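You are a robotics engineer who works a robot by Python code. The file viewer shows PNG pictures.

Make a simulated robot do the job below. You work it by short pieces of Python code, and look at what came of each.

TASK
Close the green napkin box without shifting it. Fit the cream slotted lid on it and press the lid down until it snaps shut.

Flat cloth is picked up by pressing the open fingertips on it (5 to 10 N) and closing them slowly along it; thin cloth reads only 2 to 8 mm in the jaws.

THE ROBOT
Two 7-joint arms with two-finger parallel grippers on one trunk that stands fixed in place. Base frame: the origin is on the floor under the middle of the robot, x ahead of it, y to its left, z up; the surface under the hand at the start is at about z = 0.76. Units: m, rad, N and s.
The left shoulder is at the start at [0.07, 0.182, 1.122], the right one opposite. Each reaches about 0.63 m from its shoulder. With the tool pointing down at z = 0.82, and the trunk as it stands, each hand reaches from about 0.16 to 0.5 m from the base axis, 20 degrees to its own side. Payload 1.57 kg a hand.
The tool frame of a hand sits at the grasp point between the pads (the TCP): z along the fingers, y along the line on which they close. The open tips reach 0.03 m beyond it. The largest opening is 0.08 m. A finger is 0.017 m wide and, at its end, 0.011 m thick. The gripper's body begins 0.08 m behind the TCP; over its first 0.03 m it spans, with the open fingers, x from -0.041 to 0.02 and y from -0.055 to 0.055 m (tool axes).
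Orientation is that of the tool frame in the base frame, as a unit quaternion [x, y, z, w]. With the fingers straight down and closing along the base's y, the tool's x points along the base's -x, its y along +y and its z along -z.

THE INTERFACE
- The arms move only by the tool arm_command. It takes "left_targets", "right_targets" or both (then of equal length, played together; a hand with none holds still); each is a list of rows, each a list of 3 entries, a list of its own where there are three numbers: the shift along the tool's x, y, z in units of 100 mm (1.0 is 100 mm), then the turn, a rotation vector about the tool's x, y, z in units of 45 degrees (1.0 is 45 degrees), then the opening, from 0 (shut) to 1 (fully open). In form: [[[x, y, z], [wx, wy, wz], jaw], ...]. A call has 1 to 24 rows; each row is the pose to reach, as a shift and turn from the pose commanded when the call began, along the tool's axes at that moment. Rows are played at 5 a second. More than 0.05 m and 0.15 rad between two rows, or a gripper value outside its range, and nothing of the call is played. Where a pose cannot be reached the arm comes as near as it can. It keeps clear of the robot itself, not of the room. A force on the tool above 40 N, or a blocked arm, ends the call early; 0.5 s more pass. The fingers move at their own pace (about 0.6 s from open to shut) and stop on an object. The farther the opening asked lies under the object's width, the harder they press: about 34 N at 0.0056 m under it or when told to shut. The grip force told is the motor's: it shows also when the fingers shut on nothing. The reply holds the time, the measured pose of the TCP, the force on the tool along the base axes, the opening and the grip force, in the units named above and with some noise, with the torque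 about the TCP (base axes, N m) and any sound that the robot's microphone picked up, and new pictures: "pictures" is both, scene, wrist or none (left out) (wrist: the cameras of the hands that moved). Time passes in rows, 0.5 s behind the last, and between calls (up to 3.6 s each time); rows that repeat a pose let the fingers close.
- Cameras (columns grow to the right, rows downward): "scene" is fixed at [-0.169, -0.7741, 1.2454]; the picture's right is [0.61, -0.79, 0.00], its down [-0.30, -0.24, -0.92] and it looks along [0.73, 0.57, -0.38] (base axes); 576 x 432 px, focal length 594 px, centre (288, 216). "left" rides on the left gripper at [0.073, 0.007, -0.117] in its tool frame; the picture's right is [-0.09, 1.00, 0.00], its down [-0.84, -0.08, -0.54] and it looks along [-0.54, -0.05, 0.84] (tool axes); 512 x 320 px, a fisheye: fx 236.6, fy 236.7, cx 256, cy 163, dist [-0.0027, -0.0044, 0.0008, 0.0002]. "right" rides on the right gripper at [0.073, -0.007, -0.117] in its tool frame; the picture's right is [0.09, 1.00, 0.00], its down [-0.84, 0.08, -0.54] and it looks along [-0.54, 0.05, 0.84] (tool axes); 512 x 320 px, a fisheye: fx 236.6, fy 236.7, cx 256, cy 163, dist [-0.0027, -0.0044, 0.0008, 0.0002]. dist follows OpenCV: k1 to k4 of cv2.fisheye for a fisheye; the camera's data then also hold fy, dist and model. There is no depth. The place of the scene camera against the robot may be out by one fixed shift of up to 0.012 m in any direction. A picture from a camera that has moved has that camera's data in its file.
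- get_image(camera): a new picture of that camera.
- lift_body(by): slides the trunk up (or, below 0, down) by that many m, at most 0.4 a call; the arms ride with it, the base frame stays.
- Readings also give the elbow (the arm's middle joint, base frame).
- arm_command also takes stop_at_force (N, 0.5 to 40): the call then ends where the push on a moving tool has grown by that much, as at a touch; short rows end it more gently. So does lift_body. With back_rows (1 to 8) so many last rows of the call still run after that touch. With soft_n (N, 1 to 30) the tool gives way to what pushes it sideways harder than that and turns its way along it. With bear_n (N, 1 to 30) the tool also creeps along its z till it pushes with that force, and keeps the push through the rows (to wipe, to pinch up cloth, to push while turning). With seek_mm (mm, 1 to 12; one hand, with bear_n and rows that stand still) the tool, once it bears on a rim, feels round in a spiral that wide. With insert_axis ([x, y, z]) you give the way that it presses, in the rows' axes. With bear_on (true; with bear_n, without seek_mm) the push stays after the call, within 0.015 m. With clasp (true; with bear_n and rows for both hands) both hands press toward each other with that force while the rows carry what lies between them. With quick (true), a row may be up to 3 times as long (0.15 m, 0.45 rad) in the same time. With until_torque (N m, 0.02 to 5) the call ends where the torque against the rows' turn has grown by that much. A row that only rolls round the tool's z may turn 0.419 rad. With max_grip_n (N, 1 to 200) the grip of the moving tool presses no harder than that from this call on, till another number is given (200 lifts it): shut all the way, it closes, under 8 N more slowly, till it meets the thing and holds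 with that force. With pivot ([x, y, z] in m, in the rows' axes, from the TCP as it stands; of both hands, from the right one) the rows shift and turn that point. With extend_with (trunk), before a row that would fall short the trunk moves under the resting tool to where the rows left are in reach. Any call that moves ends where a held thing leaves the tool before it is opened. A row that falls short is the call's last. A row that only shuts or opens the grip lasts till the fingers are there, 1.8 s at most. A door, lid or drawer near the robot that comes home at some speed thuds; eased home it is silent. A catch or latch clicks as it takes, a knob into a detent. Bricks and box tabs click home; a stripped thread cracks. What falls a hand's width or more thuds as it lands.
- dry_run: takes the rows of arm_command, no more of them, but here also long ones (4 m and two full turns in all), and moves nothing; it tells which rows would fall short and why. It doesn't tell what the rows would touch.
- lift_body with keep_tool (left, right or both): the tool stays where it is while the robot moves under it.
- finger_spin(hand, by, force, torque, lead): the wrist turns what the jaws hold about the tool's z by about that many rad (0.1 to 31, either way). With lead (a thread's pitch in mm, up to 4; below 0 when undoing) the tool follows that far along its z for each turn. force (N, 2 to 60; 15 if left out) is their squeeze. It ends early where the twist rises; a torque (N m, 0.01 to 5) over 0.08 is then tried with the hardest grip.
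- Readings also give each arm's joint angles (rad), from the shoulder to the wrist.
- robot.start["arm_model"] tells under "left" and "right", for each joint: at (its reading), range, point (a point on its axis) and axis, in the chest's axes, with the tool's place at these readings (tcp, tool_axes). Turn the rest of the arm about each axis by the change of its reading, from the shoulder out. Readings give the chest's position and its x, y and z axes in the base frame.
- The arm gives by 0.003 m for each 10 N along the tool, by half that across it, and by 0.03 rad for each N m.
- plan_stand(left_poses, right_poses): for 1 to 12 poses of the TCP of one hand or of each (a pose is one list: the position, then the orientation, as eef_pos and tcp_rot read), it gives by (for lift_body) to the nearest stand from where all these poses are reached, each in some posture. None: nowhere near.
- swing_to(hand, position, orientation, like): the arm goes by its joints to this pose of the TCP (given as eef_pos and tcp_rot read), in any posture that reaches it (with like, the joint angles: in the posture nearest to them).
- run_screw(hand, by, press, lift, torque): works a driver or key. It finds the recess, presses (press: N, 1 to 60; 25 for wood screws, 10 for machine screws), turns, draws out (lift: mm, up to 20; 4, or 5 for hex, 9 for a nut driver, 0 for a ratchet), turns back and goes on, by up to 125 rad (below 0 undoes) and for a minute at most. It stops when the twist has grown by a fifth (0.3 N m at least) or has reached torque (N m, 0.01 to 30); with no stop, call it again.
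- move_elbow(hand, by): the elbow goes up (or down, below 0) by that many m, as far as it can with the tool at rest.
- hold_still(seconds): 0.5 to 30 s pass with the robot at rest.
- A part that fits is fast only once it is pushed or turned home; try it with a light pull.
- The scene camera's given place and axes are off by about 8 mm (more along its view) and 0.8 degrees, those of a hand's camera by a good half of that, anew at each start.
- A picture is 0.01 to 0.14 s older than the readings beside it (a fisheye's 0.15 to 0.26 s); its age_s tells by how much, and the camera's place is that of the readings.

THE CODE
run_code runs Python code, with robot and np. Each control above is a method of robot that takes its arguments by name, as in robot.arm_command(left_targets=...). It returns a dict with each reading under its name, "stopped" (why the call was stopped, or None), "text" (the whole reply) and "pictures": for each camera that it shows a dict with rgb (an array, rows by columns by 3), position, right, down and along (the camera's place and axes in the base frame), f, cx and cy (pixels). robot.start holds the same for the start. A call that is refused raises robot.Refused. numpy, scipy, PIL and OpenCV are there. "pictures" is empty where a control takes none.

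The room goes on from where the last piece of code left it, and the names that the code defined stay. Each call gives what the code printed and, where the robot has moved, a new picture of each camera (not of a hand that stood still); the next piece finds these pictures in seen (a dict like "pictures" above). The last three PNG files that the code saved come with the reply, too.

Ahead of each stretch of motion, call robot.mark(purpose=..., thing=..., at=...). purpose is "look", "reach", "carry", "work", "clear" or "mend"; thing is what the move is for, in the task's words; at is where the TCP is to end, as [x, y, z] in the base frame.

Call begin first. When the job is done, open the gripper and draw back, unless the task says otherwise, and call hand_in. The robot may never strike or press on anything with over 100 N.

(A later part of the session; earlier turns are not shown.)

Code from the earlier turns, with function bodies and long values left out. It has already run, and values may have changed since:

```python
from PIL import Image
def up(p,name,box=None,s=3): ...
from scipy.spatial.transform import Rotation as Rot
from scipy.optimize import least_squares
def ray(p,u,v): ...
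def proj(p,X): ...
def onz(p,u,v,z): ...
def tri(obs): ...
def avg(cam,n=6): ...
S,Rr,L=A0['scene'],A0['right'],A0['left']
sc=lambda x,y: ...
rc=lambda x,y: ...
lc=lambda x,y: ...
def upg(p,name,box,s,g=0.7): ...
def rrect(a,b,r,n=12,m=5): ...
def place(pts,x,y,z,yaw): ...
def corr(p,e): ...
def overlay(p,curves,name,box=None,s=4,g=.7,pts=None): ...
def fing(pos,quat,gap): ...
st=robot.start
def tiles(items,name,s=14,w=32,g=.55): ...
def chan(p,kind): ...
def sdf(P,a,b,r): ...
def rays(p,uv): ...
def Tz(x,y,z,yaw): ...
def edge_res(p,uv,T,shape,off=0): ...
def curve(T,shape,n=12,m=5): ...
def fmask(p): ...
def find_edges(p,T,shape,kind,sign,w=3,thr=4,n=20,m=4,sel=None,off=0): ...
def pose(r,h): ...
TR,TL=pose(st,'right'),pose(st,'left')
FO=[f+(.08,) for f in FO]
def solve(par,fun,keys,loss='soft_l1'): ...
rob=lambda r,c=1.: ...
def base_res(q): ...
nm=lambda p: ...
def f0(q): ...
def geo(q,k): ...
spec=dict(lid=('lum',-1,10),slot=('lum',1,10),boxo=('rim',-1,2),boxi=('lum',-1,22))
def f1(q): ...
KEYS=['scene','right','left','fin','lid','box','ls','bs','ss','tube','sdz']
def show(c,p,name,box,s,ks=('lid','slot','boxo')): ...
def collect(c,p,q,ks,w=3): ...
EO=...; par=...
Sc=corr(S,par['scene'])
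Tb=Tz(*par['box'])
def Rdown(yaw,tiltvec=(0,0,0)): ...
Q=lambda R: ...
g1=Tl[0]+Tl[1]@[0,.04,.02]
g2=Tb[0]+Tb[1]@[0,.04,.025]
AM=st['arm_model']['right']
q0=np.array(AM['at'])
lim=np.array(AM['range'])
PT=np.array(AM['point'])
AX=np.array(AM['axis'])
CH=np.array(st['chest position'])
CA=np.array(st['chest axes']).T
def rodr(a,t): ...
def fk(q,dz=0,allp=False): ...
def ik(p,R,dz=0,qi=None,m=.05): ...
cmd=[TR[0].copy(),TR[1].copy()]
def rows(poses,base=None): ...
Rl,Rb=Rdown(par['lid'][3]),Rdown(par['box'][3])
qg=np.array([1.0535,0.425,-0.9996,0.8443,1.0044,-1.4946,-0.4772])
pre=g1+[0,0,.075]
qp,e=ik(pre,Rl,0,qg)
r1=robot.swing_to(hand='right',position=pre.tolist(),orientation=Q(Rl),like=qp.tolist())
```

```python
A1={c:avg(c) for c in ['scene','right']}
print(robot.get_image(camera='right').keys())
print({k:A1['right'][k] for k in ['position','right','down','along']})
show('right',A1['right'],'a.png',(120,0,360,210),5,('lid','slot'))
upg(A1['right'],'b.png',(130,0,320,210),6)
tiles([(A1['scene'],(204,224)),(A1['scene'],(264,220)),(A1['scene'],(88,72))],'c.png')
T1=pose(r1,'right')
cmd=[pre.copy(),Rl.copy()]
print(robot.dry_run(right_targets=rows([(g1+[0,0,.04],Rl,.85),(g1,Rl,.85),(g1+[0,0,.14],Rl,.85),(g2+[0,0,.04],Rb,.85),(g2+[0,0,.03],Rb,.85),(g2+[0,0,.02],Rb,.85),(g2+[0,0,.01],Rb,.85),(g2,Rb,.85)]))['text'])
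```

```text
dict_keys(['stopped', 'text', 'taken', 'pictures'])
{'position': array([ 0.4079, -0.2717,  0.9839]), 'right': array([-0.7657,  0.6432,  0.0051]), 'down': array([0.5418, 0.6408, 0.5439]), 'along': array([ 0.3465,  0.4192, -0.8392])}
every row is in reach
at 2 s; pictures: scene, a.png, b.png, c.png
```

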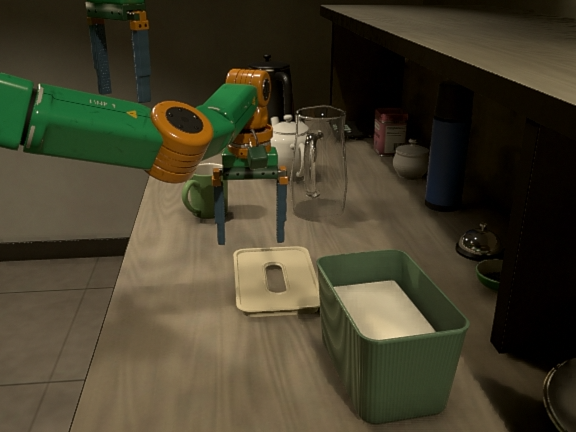

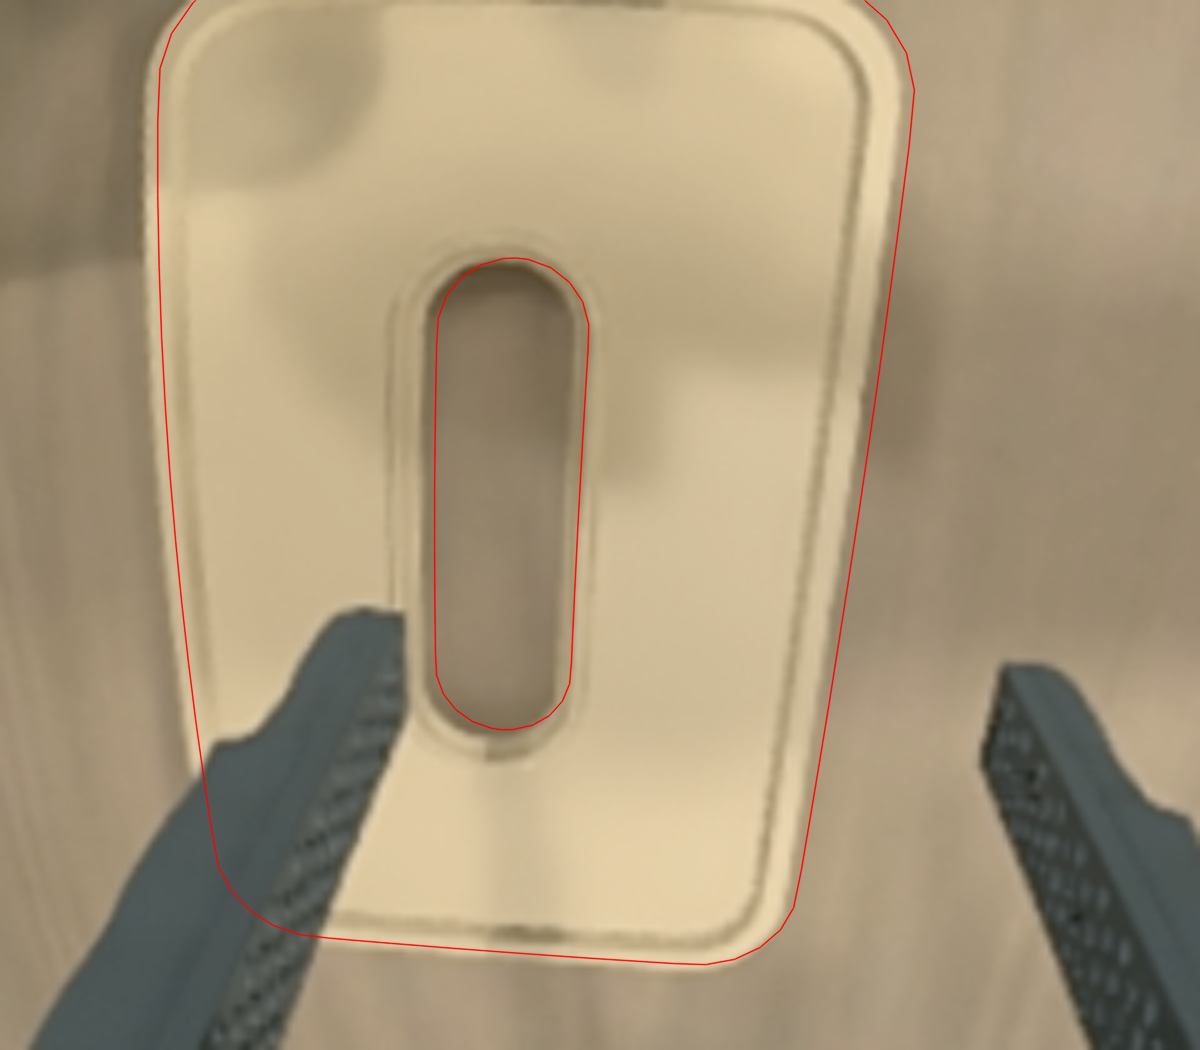

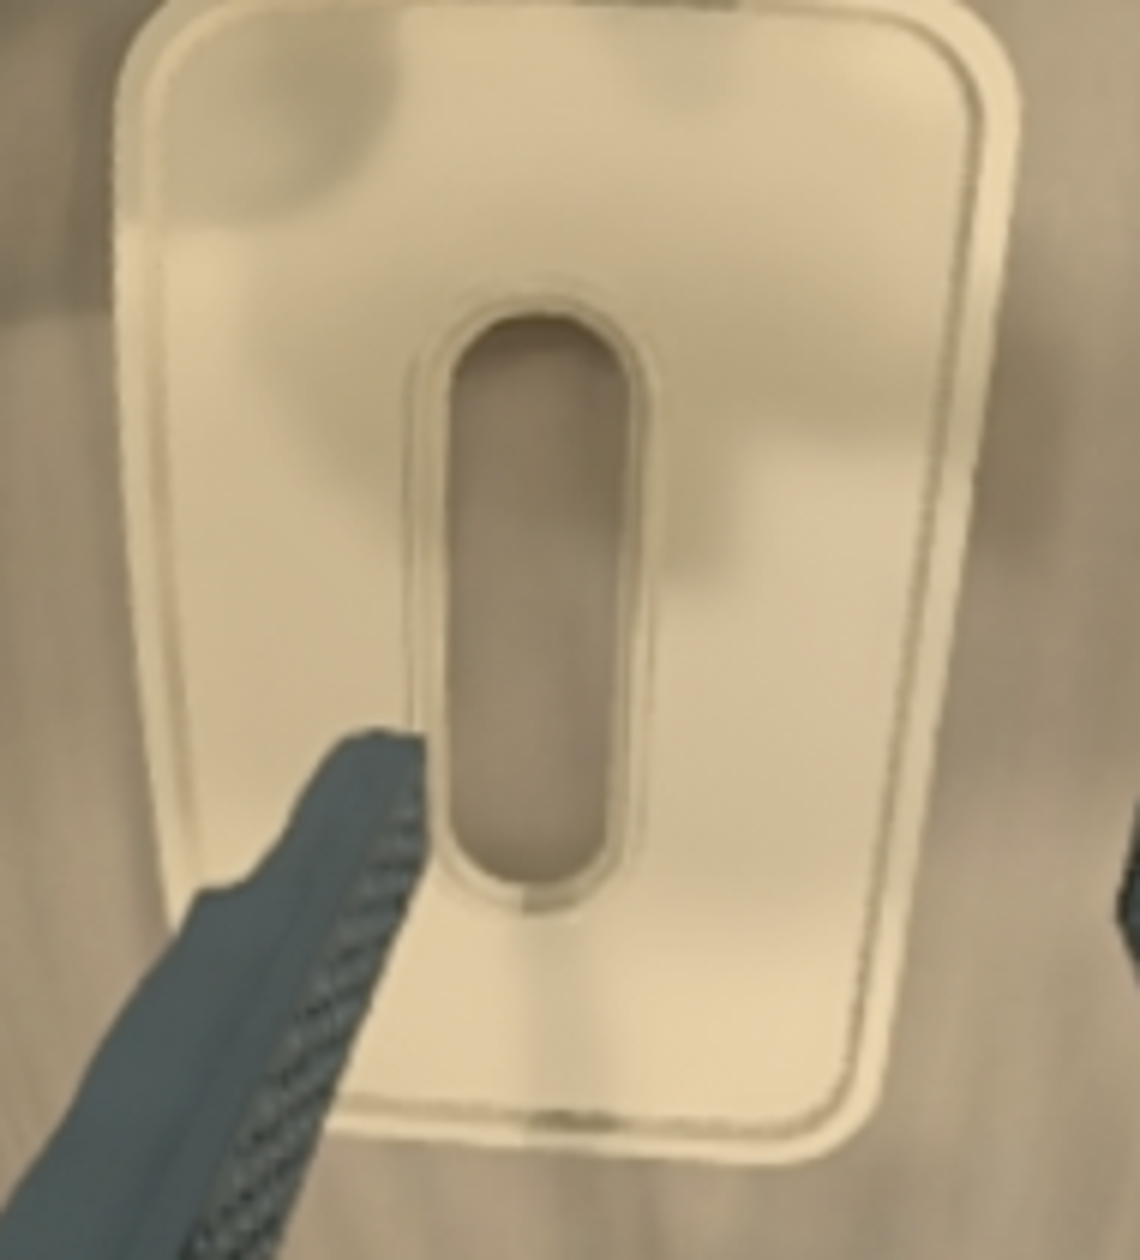

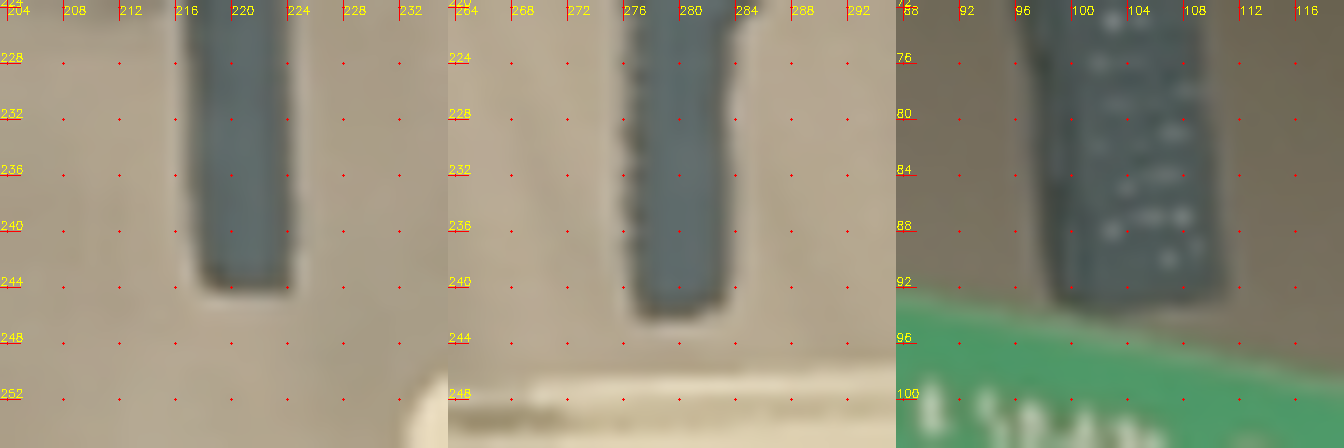

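```python
FO+=[('scene',S,T1,1,1,224.4,244.8,.08),('scene',S,T1,1,-1,276.8,242.7,.08)]
VIEWS=[('scene',S,list(spec),None),('right',Rr,list(spec),'v0'),('left',L,list(spec),'vl'),('right',A1['right'],['lid','slot'],'v1')]
for v in ('v0','vl','v1'): par[v]=np.zeros(6)
def cam(q,c,p):
    for c_,p_,_,v in VIEWS:
        if p_ is p and v: return corr(p,q[c]+q[v])
    return corr(p,q[c])
def f2(q):
    o=base_res(q)+[q['sdz']/.002]+[q[v[3]]/[.0007,.0007,.0007,.002,.002,.002] for v in VIEWS if v[3]]
    for c,p,k,uv in EO: o.append(rob(edge_res(cam(q,c,p),uv,*geo(q,k))/.8))
    return np.concatenate(o)
K2=KEYS+['v0','vl','v1']
for w in (4,2.5):
    EO=sum([collect(c,p,{**par,c:par[c]+(par[v] if v else 0)},ks,w if v=='v1' else 2.5) for c,p,ks,v in VIEWS],[])
    par,sd,r=solve(par,f2,K2)
for k in K2: print(k,par[k],sd[k])
print(r.cost,np.round(r.fun[:55],1))
Tl=Tz(*par['lid']);Tb=Tz(*par['box'])
c1=cam(par,'right',A1['right']);c0=corr(A1['right'],par['right'])
def Mc(p): return np.c_[p['right'],p['down'],p['along']]
lidc=c0['position']+Mc(c0)@Mc(c1).T@(Tl[0]-c1['position']); lidR=Mc(c0)@Mc(c1).T@Tl[1]
print('lid in the frame of present readings',lidc,np.arctan2(lidR[1,0],lidR[0,0]))
print('cam in tool',(A1['right']['position']-T1[0])@T1[1],(Rr['position']-TR[0])@TR[1])
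overlay(c1,[curve(*geo(par,k)[:2])[0] for k in ('lid','slot')],'a.png',(120,0,360,210),5)
```

```text
scene [ 0.0032  0.0082 -0.0058 -0.0071 -0.0067 -0.0091] [0.0013 0.0013 0.0021 0.0014 0.0016 0.0021]
right [-0.0025  0.0003  0.0018 -0.0015 -0.0034  0.0051] [0.0005 0.0007 0.001  0.0028 0.0025 0.0016]
left [ 0.0025  0.0022  0.0054 -0.0052  0.0028  0.0048] [0.0005 0.0007 0.0012 0.0031 0.0029 0.0023]
fin [0.008  0.0008 0.0297] [0.0002 0.0002 0.0009]
lid [ 0.4815 -0.2407  0.7743  0.7812] [0.0008 0.0007 0.0013 0.0027]
box [ 0.3854 -0.49    0.884   0.8945] [0.0008 0.0008 0.0012 0.0035]
ls [0.1035 0.0657 0.0213] [0.0003 0.0002 0.0009]
bs [0.0996 0.0634 0.021 ] [0.0003 0.0003 0.0011]
ss [0.0486 0.0138] [0.0003 0.0002]
tube [0.0003] [0.0001]
sdz [-0.0052] [0.0004]
v0 [ 0.0001  0.0002  0.0003 -0.0008 -0.0003  0.    ] [0.0006 0.0006 0.0006 0.0017 0.0016 0.0017]
vl [ 0.      0.0003 -0.0002 -0.0007  0.0001  0.0003] [0.0006 0.0006 0.0007 0.0018 0.0018 0.0018]
v1 [ 0.001  -0.     -0.0002  0.0006  0.0016  0.0005] [0.0005 0.0006 0.0006 0.0018 0.0018 0.0019]
58.124449442963375 [ 0.4  0.9 -0.5 -0.7 -0.7 -0.9 -0.8  0.1  0.4 -0.3 -0.6  0.9  0.8  0.7
  1.3 -0.9  0.5  0.8  0.   1.6 -0.3  0.   0.4 -0.6  0.7 -0.4 -0.5 -0.
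 -1.1  0.5 -0.1  0.4 -0.3 -0.5 -0.3 -0.2  0.6 -0.1  0.3 -0.1  0.5 -0.1
  0.6 -0.  -0.  -0.1  0.6 -0.4 -0.5  0.3  0.1 -0.5 -0.9 -0.6 -1. ]
lid in the frame of present readings [ 0.4827 -0.2414  0.7742] 0.7807910323497278
cam in tool [ 0.0717 -0.0093 -0.1156] [ 0.0735 -0.0062 -0.1161]
at 2 s; pictures: a.png
```

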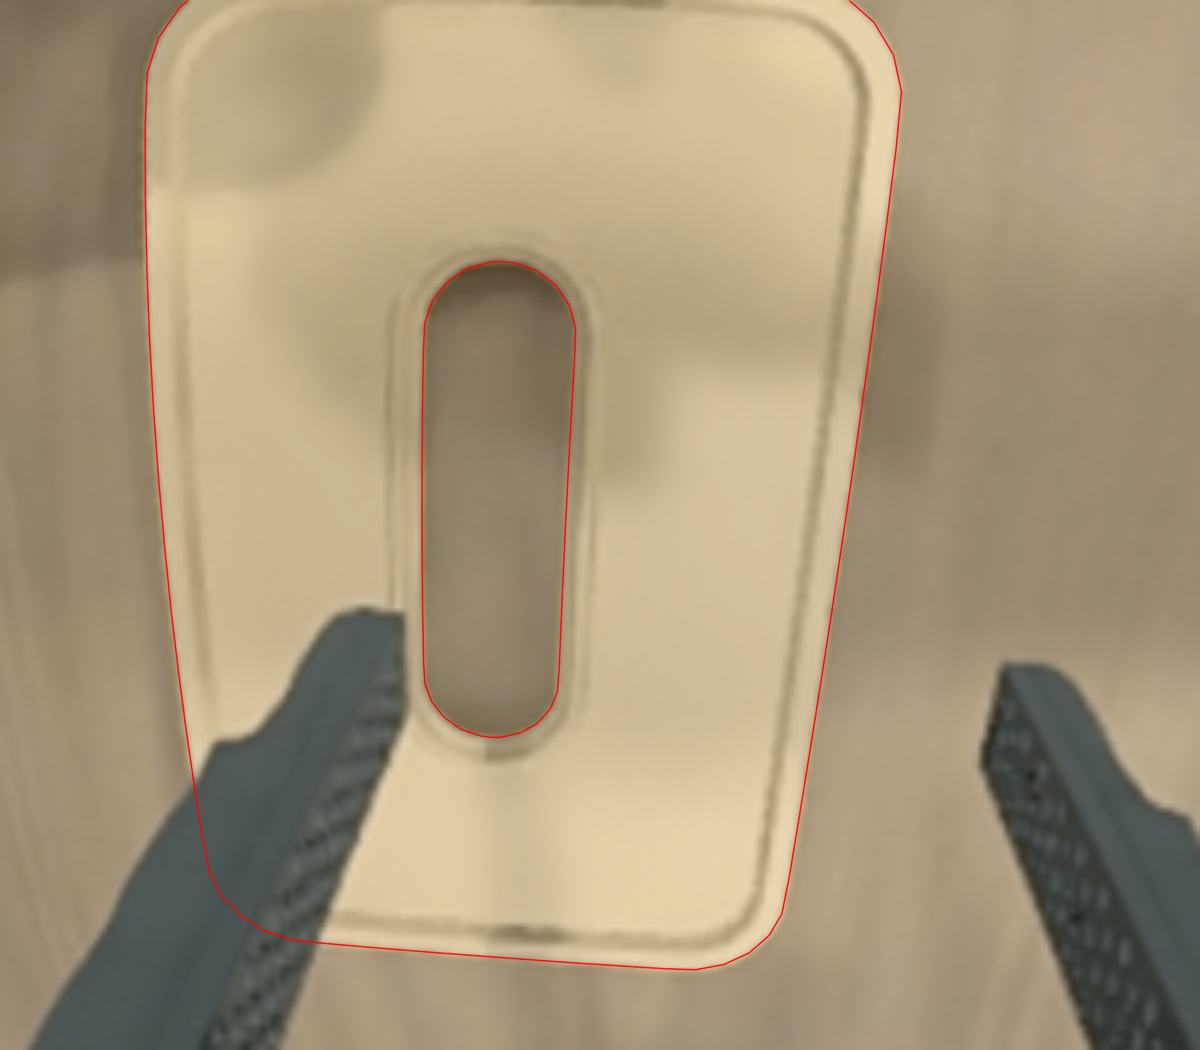

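```python
print([robot.get_image(camera='right')['pictures']['right']['position'] for i in range(3)])
from scipy.spatial.transform import Slerp
jaw=[1.0]
def line(p1,R1,j1,n,p0=None,R0=None,j0=None,ease=True):
    p0=cmd[0] if p0 is None else p0;R0=cmd[1] if R0 is None else R0;j0=jaw[0] if j0 is None else j0
    sl=Slerp([0,1],Rot.from_matrix([R0,R1]));o=[]
    for t in np.arange(1,n+1)/n:
        s=(.5*t+.5*(3*t*t-2*t**3)) if ease else t
        o.append((p0+(p1-p0)*s,sl(min(s,1)).as_matrix(),j0+(j1-j0)*s))
    return o
def go(poses,**k):
    r=robot.arm_command(right_targets=rows(poses),**k)
    if r['stopped'] is None and 'bear_n' not in k and 'soft_n' not in k: cmd[0],cmd[1]=poses[-1][0].copy(),poses[-1][1].copy()
    else: cmd[0],cmd[1]=pose(r,'right')
    jaw[0]=poses[-1][2]
    print('\n'.join(l for l in r['text'].split('\n') if not l.startswith(('left_','trunk','chest axes'))),'\nstopped',r['stopped'],'target',poses[-1][0])
    return r
Rl=Rdown(par['lid'][3]); g1=Tl[0]+Tl[1]@[0,.0398,.02]
robot.mark(purpose='reach',thing='cream slotted lid',at=g1.tolist())
r2=go(line(g1+[0,0,.018],Rl,.82,4))
```

```text
[array([ 0.4079, -0.2717,  0.9839]), array([ 0.4079, -0.2717,  0.9839]), array([ 0.4079, -0.2717,  0.9839])]
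t: 3.8
right_eef_pos: [0.4553, -0.2133, 0.8122]
right_tcp_rot: [-0.381, 0.924, 0.002, -0.003]
right_wrist_force: [0.2, -0.1, -0.3]
right_torque: [0.03, -0.02, -0.01]
right_finger_gap: 0.0659
right_finger_force: 0.0
right_joint angles: [1.068, 0.445, -0.948, 0.918, 0.984, -1.583, -0.454]
right_elbow: [0.2557, -0.2604, 1.0327]
right joints allow a turn about the tool's z of: [4.014, -2.618]
chest position: [0.0041, -0.001, 1.121] 
stopped None target [ 0.4535 -0.2124  0.8123]
at 4 s; pictures: scene, right
```

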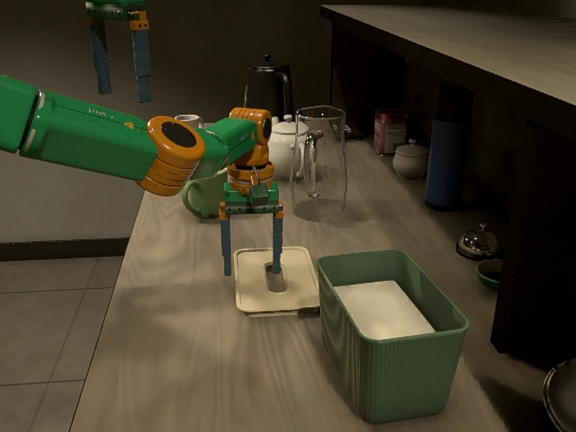

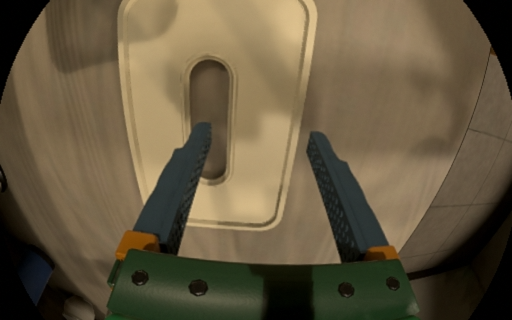

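```python
A2={c:avg(c) for c in ['scene','right']}
T2=pose(r2,'right')
prs=[(Rr,TR),(A1['right'],T1),(A2['right'],T2)]
for p,T in prs: print((p['position']-T[0])@T[1],Rot.from_matrix(T[1].T@Mc(p)).as_rotvec())
Rtc=Rot.from_matrix([T[1].T@Mc(p) for p,T in prs]).mean().as_matrix(); ptc=np.array([.073,-.007,-.117])
def tcp(p):
    R=Rot.from_matrix(Mc(p)@Rtc.T).as_matrix(); return p['position']-R@ptc,R
for p,T in prs: print(tcp(p)[0],T[0],tcp(p)[1][:,2])
FO=[(f[0],f[1],tcp(Rr) if f[2] is TR else tcp(A1['right']) if f[2] is T1 else f[2])+f[3:] for f in FO]
VIEWS.append(('right',A2['right'],['lid','slot'],'v2'));par['v2']=np.zeros(6);K2.append('v2')
for w in (4,2.5):
    EO=sum([collect(c,p,{**par,c:par[c]+(par[v] if v else 0)},ks,w if v=='v2' else 2.5) for c,p,ks,v in VIEWS],[])
    par,sd,r=solve(par,f2,K2)
for k in K2: print(k,par[k],sd[k])
print(r.cost,np.round(r.fun[:55],1))
Tl=Tz(*par['lid']);Tb=Tz(*par['box'])
print('tcp in lid',(tcp(A2['right'])[0]-Tl[0])@Tl[1])
Sc=corr(S,par['scene'])
for z in (.757,.76,.763):
    print(z,'box bottom',[(onz(Sc,u,v,z)-Tb[0])@Tb[1] for u,v in [(380,423),(430,415.5),(338,375)]],'skirt',(onz(Sc,270,315.8,z)-Tl[0])@Tl[1])
overlay(cam(par,'right',A2['right']),[curve(*geo(par,k)[:2])[0] for k in ('lid','slot')],'a.png',(100,0,360,240),4)
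t=tcp(A2['right'])
overlay(corr(A2['scene'],par['scene']),fing(t[0],Q(t[1]),.0659),'b.png',(210,235,330,325),10)
```

```text
[ 0.0735 -0.0062 -0.1161] [-0.4623 -0.4241  1.4374]
[ 0.0717 -0.0093 -0.1156] [-0.467  -0.4208  1.4352]
[ 0.0743 -0.0075 -0.1153] [-0.4646 -0.4229  1.4361]
[ 0.2408 -0.3435  1.0506] [ 0.2413 -0.344   1.0516] [-0.0025 -0.     -1.    ]
[ 0.4546 -0.2149  0.867 ] [ 0.4523 -0.2145  0.8684] [-0.0021  0.0037 -1.    ]
[ 0.4548 -0.2146  0.8106] [ 0.4553 -0.2133  0.8122] [-0.0068  0.0014 -1.    ]
scene [ 0.001   0.0097 -0.0085 -0.0063 -0.0035 -0.0088] [0.0013 0.0013 0.0019 0.0013 0.0015 0.002 ]
right [-0.002  -0.0004  0.0014 -0.0011 -0.005   0.0076] [0.0005 0.0007 0.001  0.0024 0.0023 0.0015]
left [ 0.0026  0.0022  0.0049 -0.0055  0.0019  0.0065] [0.0005 0.0007 0.0012 0.003  0.0029 0.0023]
fin [0.0081 0.001  0.0297] [0.0002 0.0002 0.0009]
lid [ 0.4814 -0.2417  0.7736  0.7778] [0.0006 0.0006 0.0012 0.0023]
box [ 0.3843 -0.4912  0.8835  0.8911] [0.0008 0.0007 0.0012 0.0036]
ls [0.1037 0.0659 0.0213] [0.0003 0.0002 0.0008]
bs [0.0999 0.0636 0.0211] [0.0003 0.0003 0.0011]
ss [0.0489 0.0139] [0.0002 0.0001]
tube [0.0003] [0.0001]
sdz [-0.0054] [0.0004]
v0 [-0.0002  0.0001 -0.     -0.001  -0.0012  0.0004] [0.0006 0.0006 0.0006 0.0016 0.0015 0.0017]
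vl [-0.0002  0.0002 -0.0001 -0.0006 -0.0003  0.0008] [0.0006 0.0006 0.0007 0.0018 0.0018 0.0018]
v1 [ 0.0005 -0.0001 -0.0002  0.0006  0.0006  0.0002] [0.0005 0.0005 0.0005 0.0017 0.0017 0.0018]
v2 [-0.0001  0.0004  0.0003  0.0002  0.     -0.    ] [0.0005 0.0005 0.0005 0.0017 0.0017 0.0018]
62.35899329142941 [ 0.1  1.1 -0.8 -0.6 -0.3 -0.9 -0.7 -0.1  0.3 -0.2 -0.8  1.3  0.9  0.7
  1.2 -0.9  0.3  1.1  0.1  2.  -0.3  0.4  0.5 -0.2  0.8 -0.4 -0.8  0.
 -1.4  0.4  0.   0.4 -0.  -0.4 -0.5 -0.1  0.5  0.1  0.4 -0.2  0.8 -0.4
  1.  -0.2  0.3 -0.2  0.6 -0.6 -0.8  0.3 -0.3  0.8 -1.2  0.6 -1.2]
tcp in lid [0.     0.0379 0.0369]
0.757 box bottom [array([-0.0842,  0.0292, -0.1265]), array([-0.0853, -0.0321, -0.1265]), array([ 0.0087,  0.0504, -0.1265])] skirt [-0.0943  0.0161 -0.0166]
0.76 box bottom [array([-0.0873,  0.0306, -0.1235]), array([-0.0884, -0.0304, -0.1235]), array([ 0.0051,  0.0517, -0.1235])] skirt [-0.0989  0.0165 -0.0136]
0.763 box bottom [array([-0.0904,  0.032 , -0.1205]), array([-0.0914, -0.0286, -0.1205]), array([ 0.0014,  0.0529, -0.1205])] skirt [-0.1036  0.0168 -0.0106]
at 4 s; pictures: a.png, b.png
```

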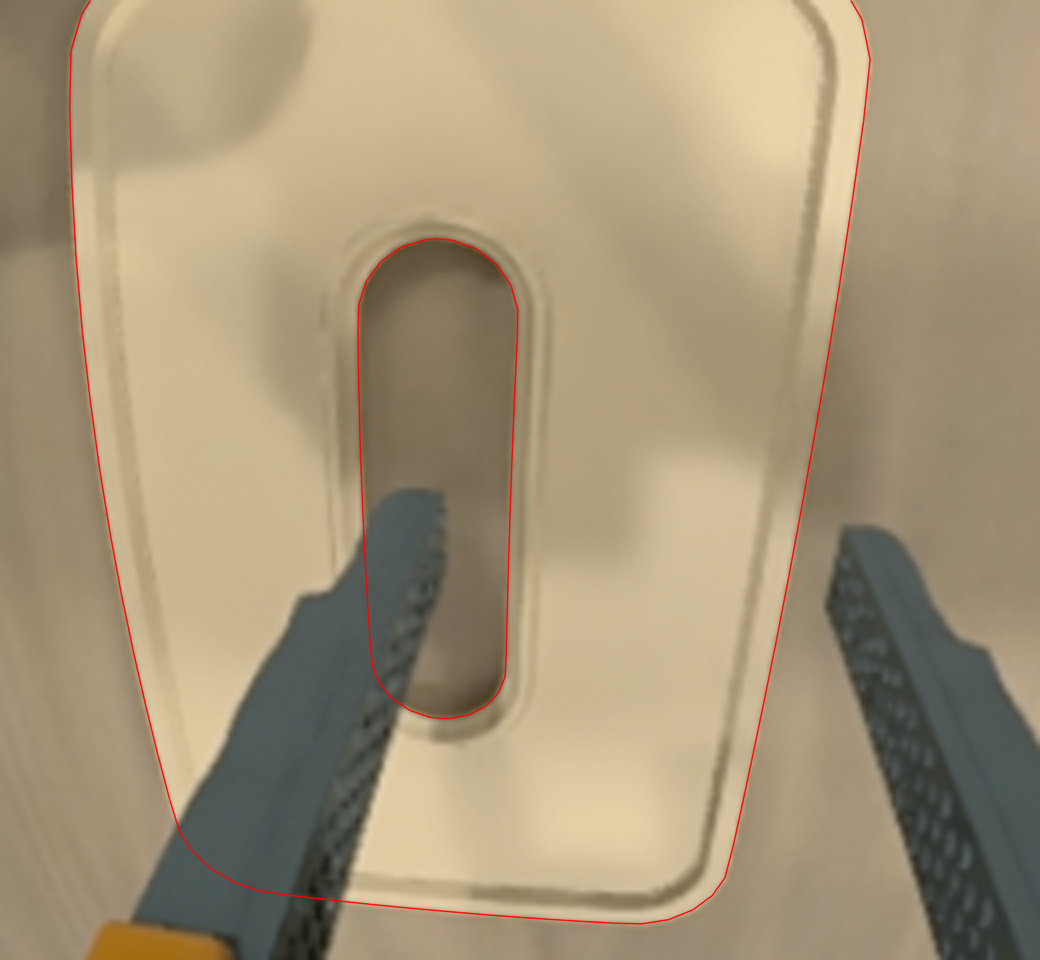

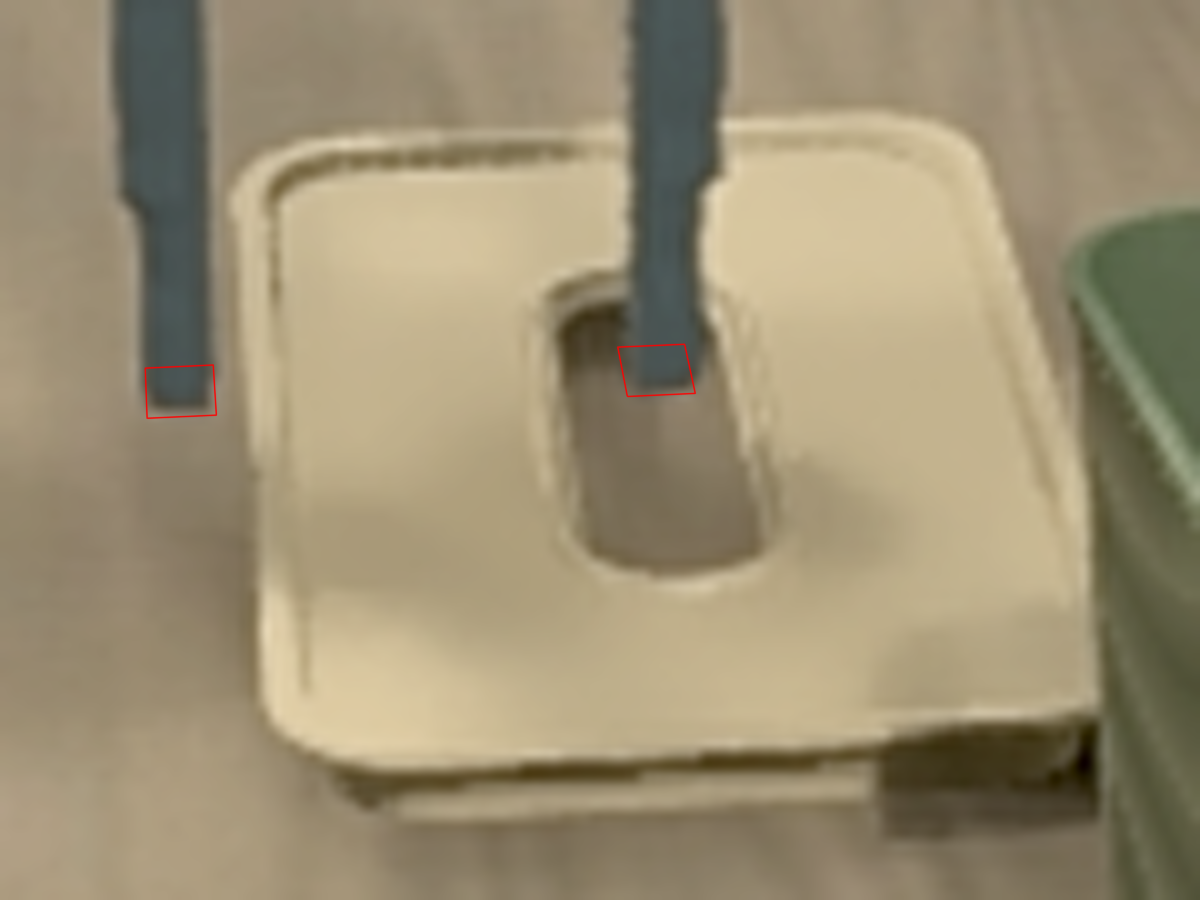

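```python
tg=cmd[0]+Tl[1]@[0,.0018,-.018]
r3=go(line(tg,cmd[1],.82,3),stop_at_force=5)
if r3['stopped'] is None:
    r3=go([(cmd[0],cmd[1],0.0)],max_grip_n=28)
```

```text
t: 5.7
right_eef_pos: [0.4506, -0.2123, 0.7946]
right_tcp_rot: [-0.382, 0.924, 0.001, -0.003]
right_wrist_force: [0.0, 0.5, 0.8]
right_torque: [-0.01, 0.0, -0.01]
right_finger_gap: 0.0659
right_finger_force: 0.0
right_joint angles: [1.026, 0.436, -0.953, 0.908, 0.97, -1.536, -0.454]
right_elbow: [0.2539, -0.2585, 1.0275]
right joints allow a turn about the tool's z of: [4.014, -2.618]
chest position: [0.0039, -0.001, 1.121] 
stopped None target [ 0.4522 -0.2111  0.7943]
t: 6.6
right_eef_pos: [0.4519, -0.2126, 0.7946]
right_tcp_rot: [-0.382, 0.924, 0.001, -0.003]
right_wrist_force: [-0.2, 0.4, -0.3]
right_mean force: [0.13, -0.49, -0.07]
right_torque: [0.03, 0.03, 0.0]
right_finger_gap: 0.0508
right_finger_force: 26.3
right_joint angles: [1.031, 0.433, -0.953, 0.901, 0.969, -1.536, -0.457]
right_elbow: [0.2492, -0.2595, 1.0258]
right joints allow a turn about the tool's z of: [4.014, -2.618]
chest position: [0.0041, -0.0011, 1.1209] 
stopped None target [ 0.4522 -0.2111  0.7943]
at 7 s; pictures: scene, right
```

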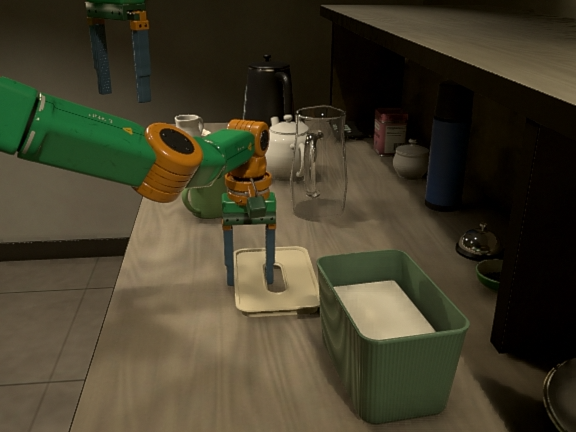

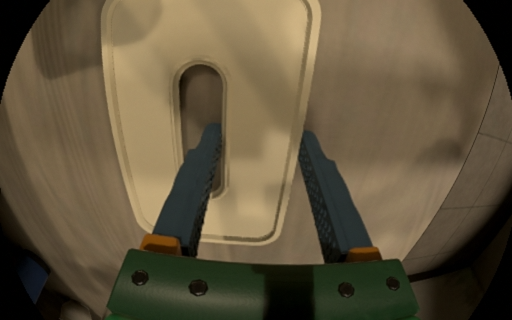

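```python
A3={c:avg(c) for c in ['scene','right']}
print(tcp(A3['right']))
Rb=Rdown(par['box'][3]+.003); g2=Tb[0]+Tb[1]@[0,.0398,.025]
robot.mark(purpose='carry',thing='cream slotted lid',at=g2.tolist())
p0=cmd[0].copy();R0=cmd[1].copy()
path=line(p0+[0,0,.152],R0,0,6)
d=(g2-p0)*[1,1,0]; d/=np.linalg.norm(d)
path=[(p+d*.02*((p[2]-p0[2])/.152)**3,R,j) for p,R,j in path]
r4=go(path)
```

```text
(array([ 0.4513, -0.2117,  0.794 ]), array([[-0.7084, -0.7058, -0.0068],
       [-0.7058,  0.7084, -0.0011],
       [ 0.0056,  0.0041, -1.    ]]))
t: 8.2
right_eef_pos: [0.4441, -0.2295, 0.9473]
right_tcp_rot: [-0.381, 0.924, -0.001, -0.001]
right_wrist_force: [-0.2, 0.0, -0.2]
right_torque: [0.01, 0.03, -0.03]
right_finger_gap: 0.0343
right_finger_force: 0.1
right_joint angles: [1.379, 0.611, -1.004, 1.169, 1.225, -1.913, -0.332]
right_elbow: [0.2578, -0.292, 1.0961]
right joints allow a turn about the tool's z of: [3.316, -2.618]
chest position: [0.0037, -0.0014, 1.1211]
stopped in row 6 (right hand): the held thing left the tool; the commanded pose is now the measured one 
stopped stopped in row 6 (right hand): the held thing left the tool; the commanded pose is now the measured one target [ 0.445  -0.2298  0.9463]
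at 8 s; pictures: scene, right
```

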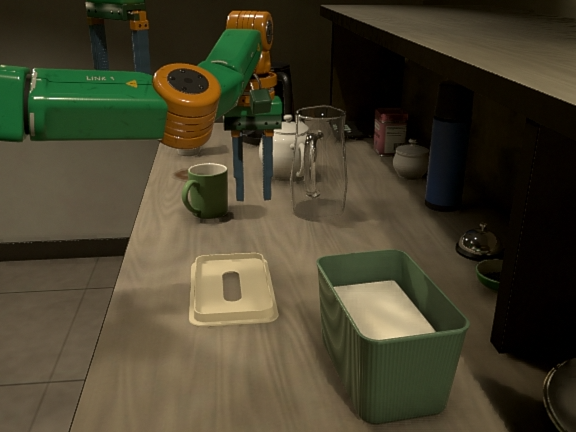

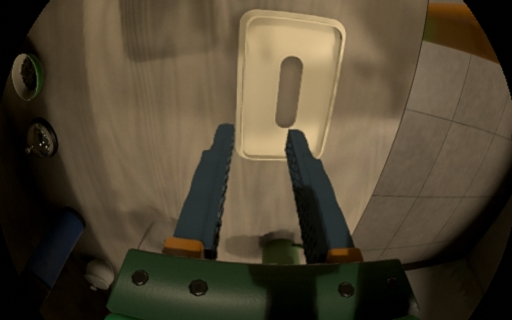

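```python
A4={c:avg(c) for c in ['scene','right','left']}
upg(A4['scene'],'a.png',(175,240,295,335),10)
upg(A4['right'],'b.png',(200,0,380,180),6)
Image.fromarray(np.vstack([np.hstack([S['rgb'][:,:512],A4['scene']['rgb'][:,:512]]),np.hstack([L['rgb'],A4['left']['rgb']])])).resize((1536,1128),Image.BICUBIC).save('c.png')
print(r4['text'])
```

```text
t: 8.2
left_eef_pos: [0.3557, -0.0604, 1.0898]
left_tcp_rot: [0.0, 1.0, 0.002, -0.001]
left_wrist_force: [0.0, -0.6, -0.7]
left_torque: [0.02, 0.03, -0.01]
left_finger_gap: 0.0798
left_finger_force: 0.2
left_joint angles: [2.157, -0.307, -1.627, 0.66, -1.033, 1.861, -2.11]
left_elbow: [0.2371, 0.0935, 1.2322]
right_eef_pos: [0.4441, -0.2295, 0.9473]
right_tcp_rot: [-0.381, 0.924, -0.001, -0.001]
right_wrist_force: [-0.2, 0.0, -0.2]
right_torque: [0.01, 0.03, -0.03]
right_finger_gap: 0.0343
right_finger_force: 0.1
right_joint angles: [1.379, 0.611, -1.004, 1.169, 1.225, -1.913, -0.332]
right_elbow: [0.2578, -0.292, 1.0961]
right joints allow a turn about the tool's z of: [3.316, -2.618]
trunk travel left (down, up): [-0.759, 0.181]
chest position: [0.0037, -0.0014, 1.1211]
chest axes: [[1.0, 0.0, -0.0029], [0.0, 1.0, 0.0018], [0.0029, -0.0018, 1.0]]
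stopped in row 6 (right hand): the held thing left the tool; the commanded pose is now the measured one
at 9 s; pictures: a.png, b.png, c.png
```

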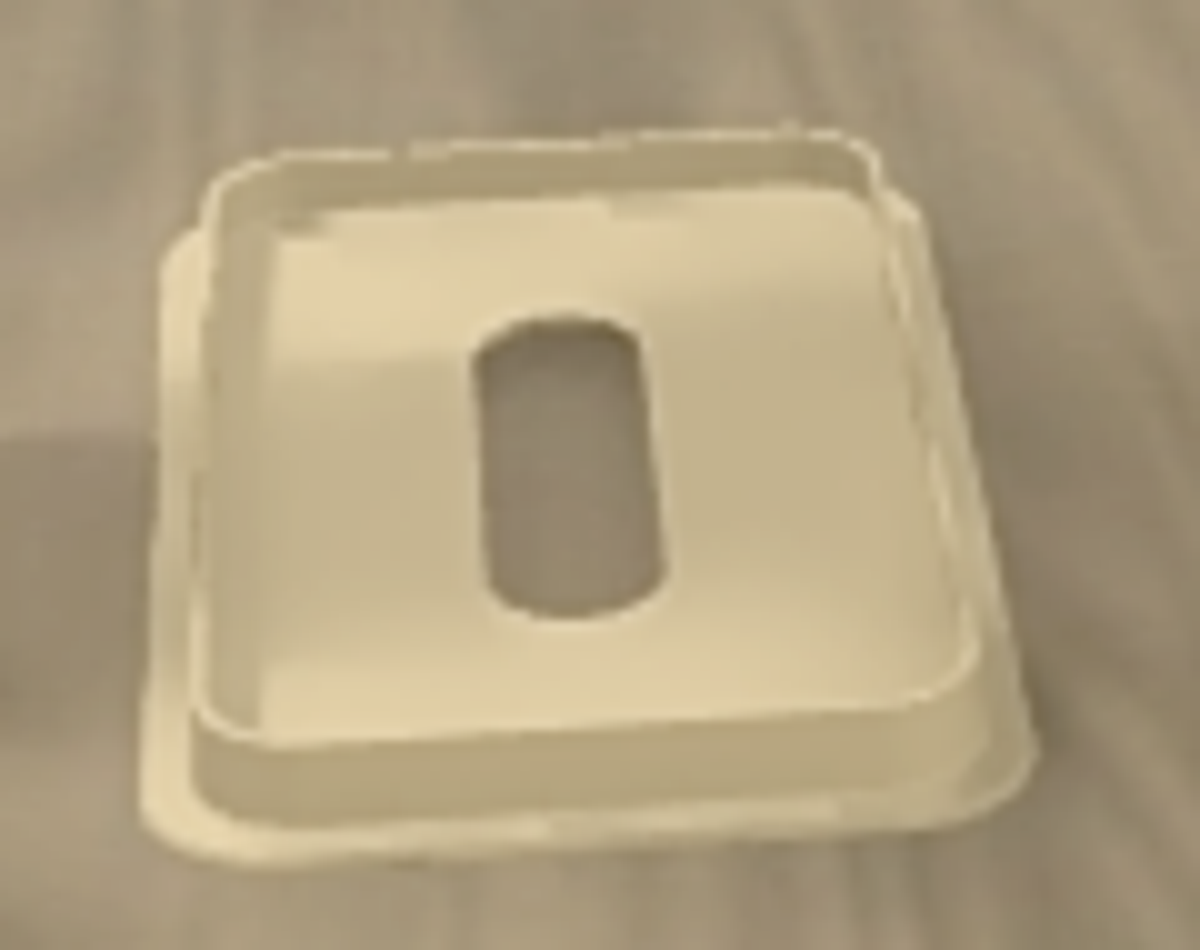

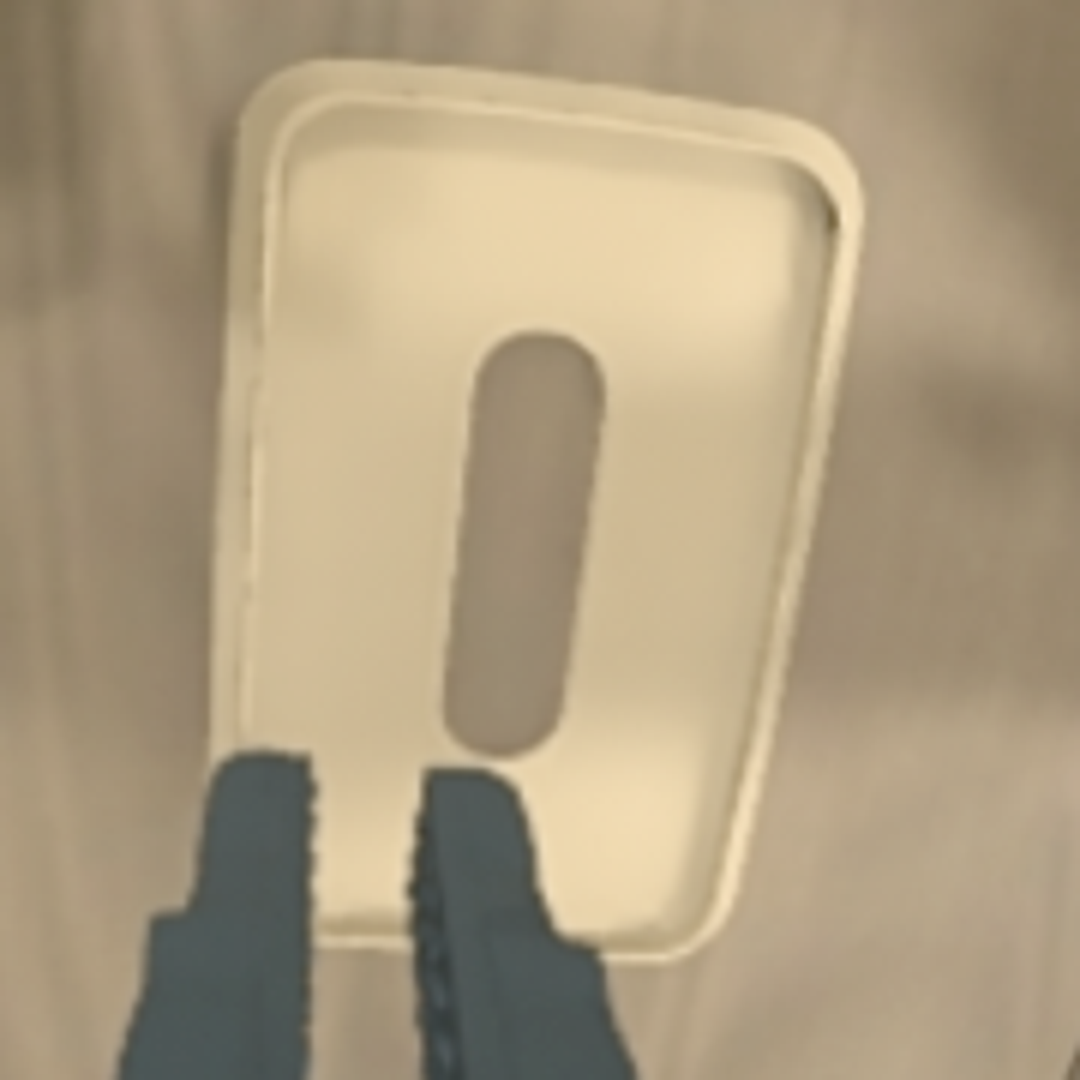

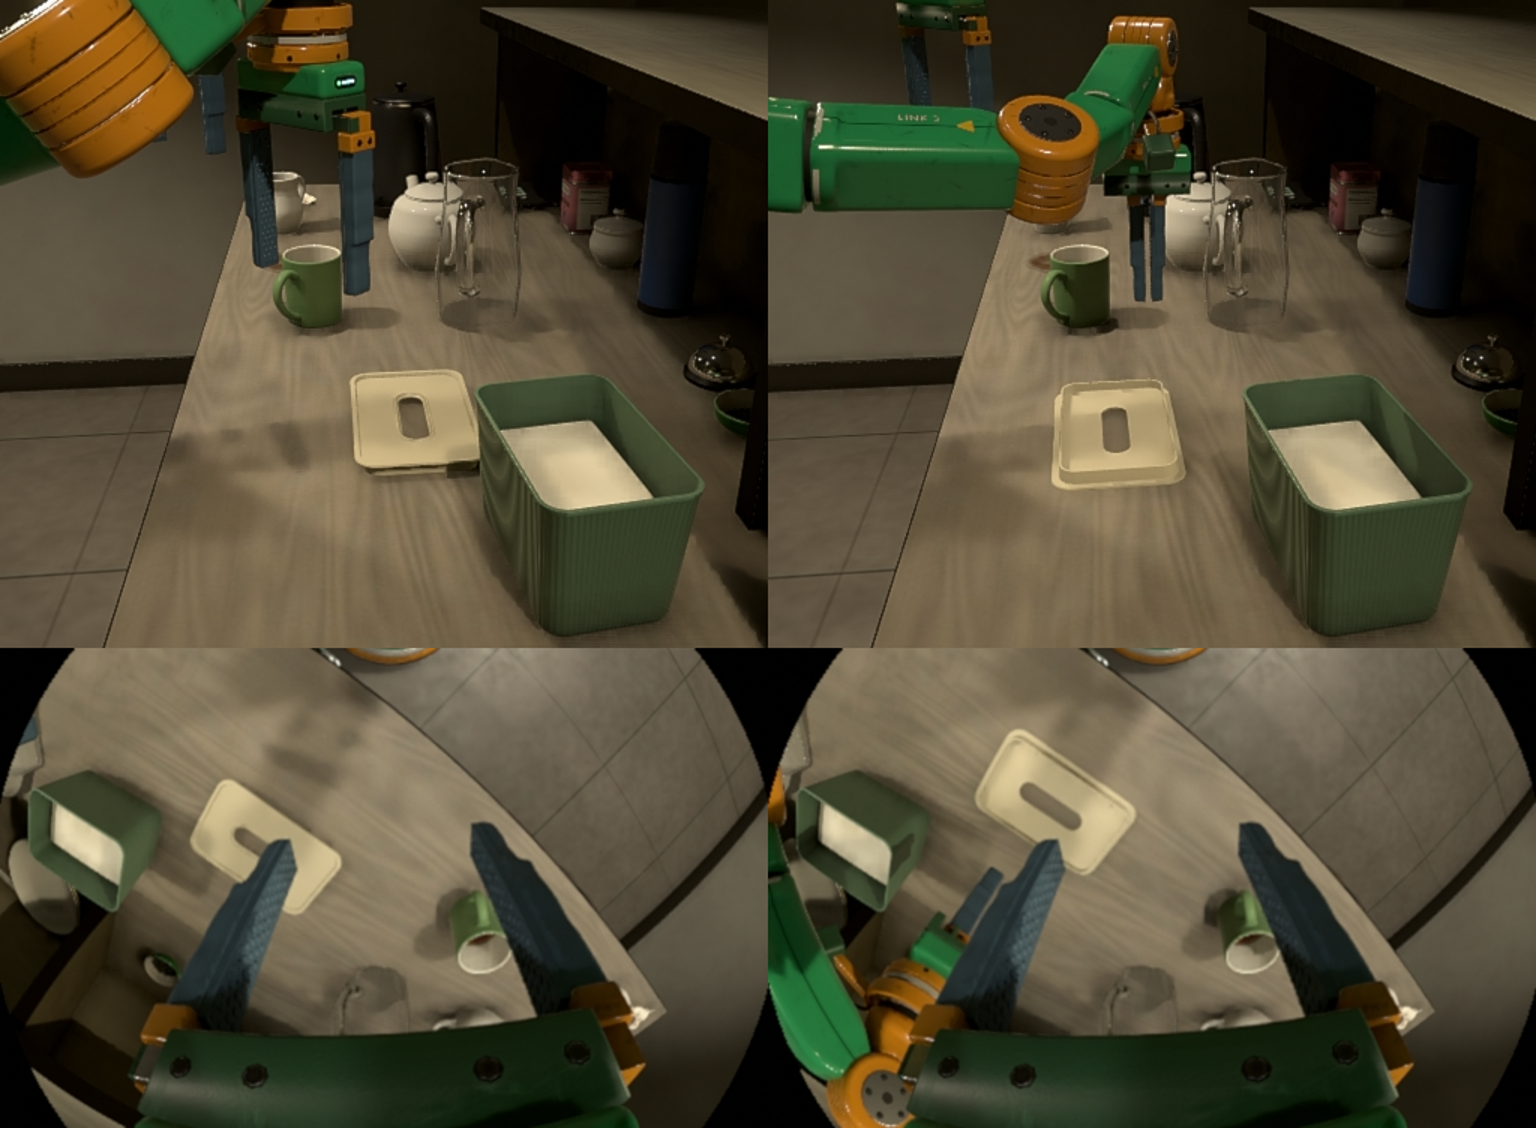

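```python
upg(A3['scene'],'a.png',(210,235,330,325),10)
S4,R4,L4=[corr(A4[c],par[c]) for c in ('scene','right','left')]
print(onz(S4,231.5,286.5,.764),onz(R4,287,90.5,.764))
def fit_lid(views,x,flip=False,full=False,ws=(6,3,2),sl=True,prior=None):
    # x: px,py,pz,yaw,rx,ry
    dz=.003 if flip else par['sdz'][0]
    def TT(x):
        R=(Rot.from_euler('z',x[3])*Rot.from_rotvec([x[4],x[5],0])).as_matrix();return np.array(x[:3]),R
    ssh=(par['ss'][0],par['ss'][1],par['ss'][1]*.999)
    for w in ws:
        T=TT(x);Ts=(T[0]+T[1][:,2]*dz,T[1]);ob=[]
        for p in views:
            sel=(lambda X,N:N@(p['position']-X)/np.linalg.norm(p['position']-X)>-.3) if flip else None
            ob.append((p,find_edges(p,T,par['ls'],'lum',-1,w,8,sel=sel),find_edges(p,Ts,ssh,'lum',1,w,8,n=6) if sl else np.zeros((0,2))))
        def f(x):
            T=TT(x);Ts=(T[0]+T[1][:,2]*dz,T[1]);o=[x[4:]/(.3 if full else 1e-4)]
            if prior: o.append(prior(x))
            for p,a,b in ob:
                if len(a):o.append(rob(edge_res(p,a,T,par['ls'])/.8,w/2))
                if len(b):o.append(rob(edge_res(p,b,Ts,ssh)/1.2,w/2))
            return np.concatenate(o)
        r=least_squares(f,x,x_scale=.001);x=r.x
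    print('fit',x,'n',len(r.fun),'rms',np.sqrt(np.mean(r.fun**2)))
    return x,TT(x)
x3,T3=fit_lid([corr(A3[c],par[c]) for c in A3],np.r_[par['lid'],0,0],full=True)
c=onz(R4,287,90.5,.764)
x4,T4=fit_lid([S4,R4,L4],np.r_[c[:2],.761,.82,0,0],flip=True)
sk=(T4[0]+[0,0,.0145],T4[1])
cs=[curve(T4,par['ls'])[0],curve(sk,(.0955,.0575,.014))[0]]
overlay(S4,cs,'b.png',(175,240,295,335),10);overlay(R4,cs,'c.png',(200,0,380,180),6)
```

```text
[ 0.4221 -0.2004  0.764 ] [ 0.4209 -0.1991  0.764 ]
fit [ 0.4793 -0.2405  0.7746  0.7796 -0.0031 -0.0055] n 175 rms 0.47610512302780966
fit [ 0.4234 -0.1983  0.7601  0.7958  0.     -0.    ] n 304 rms 0.36645419401742035
at 9 s; pictures: a.png, b.png, c.png
```

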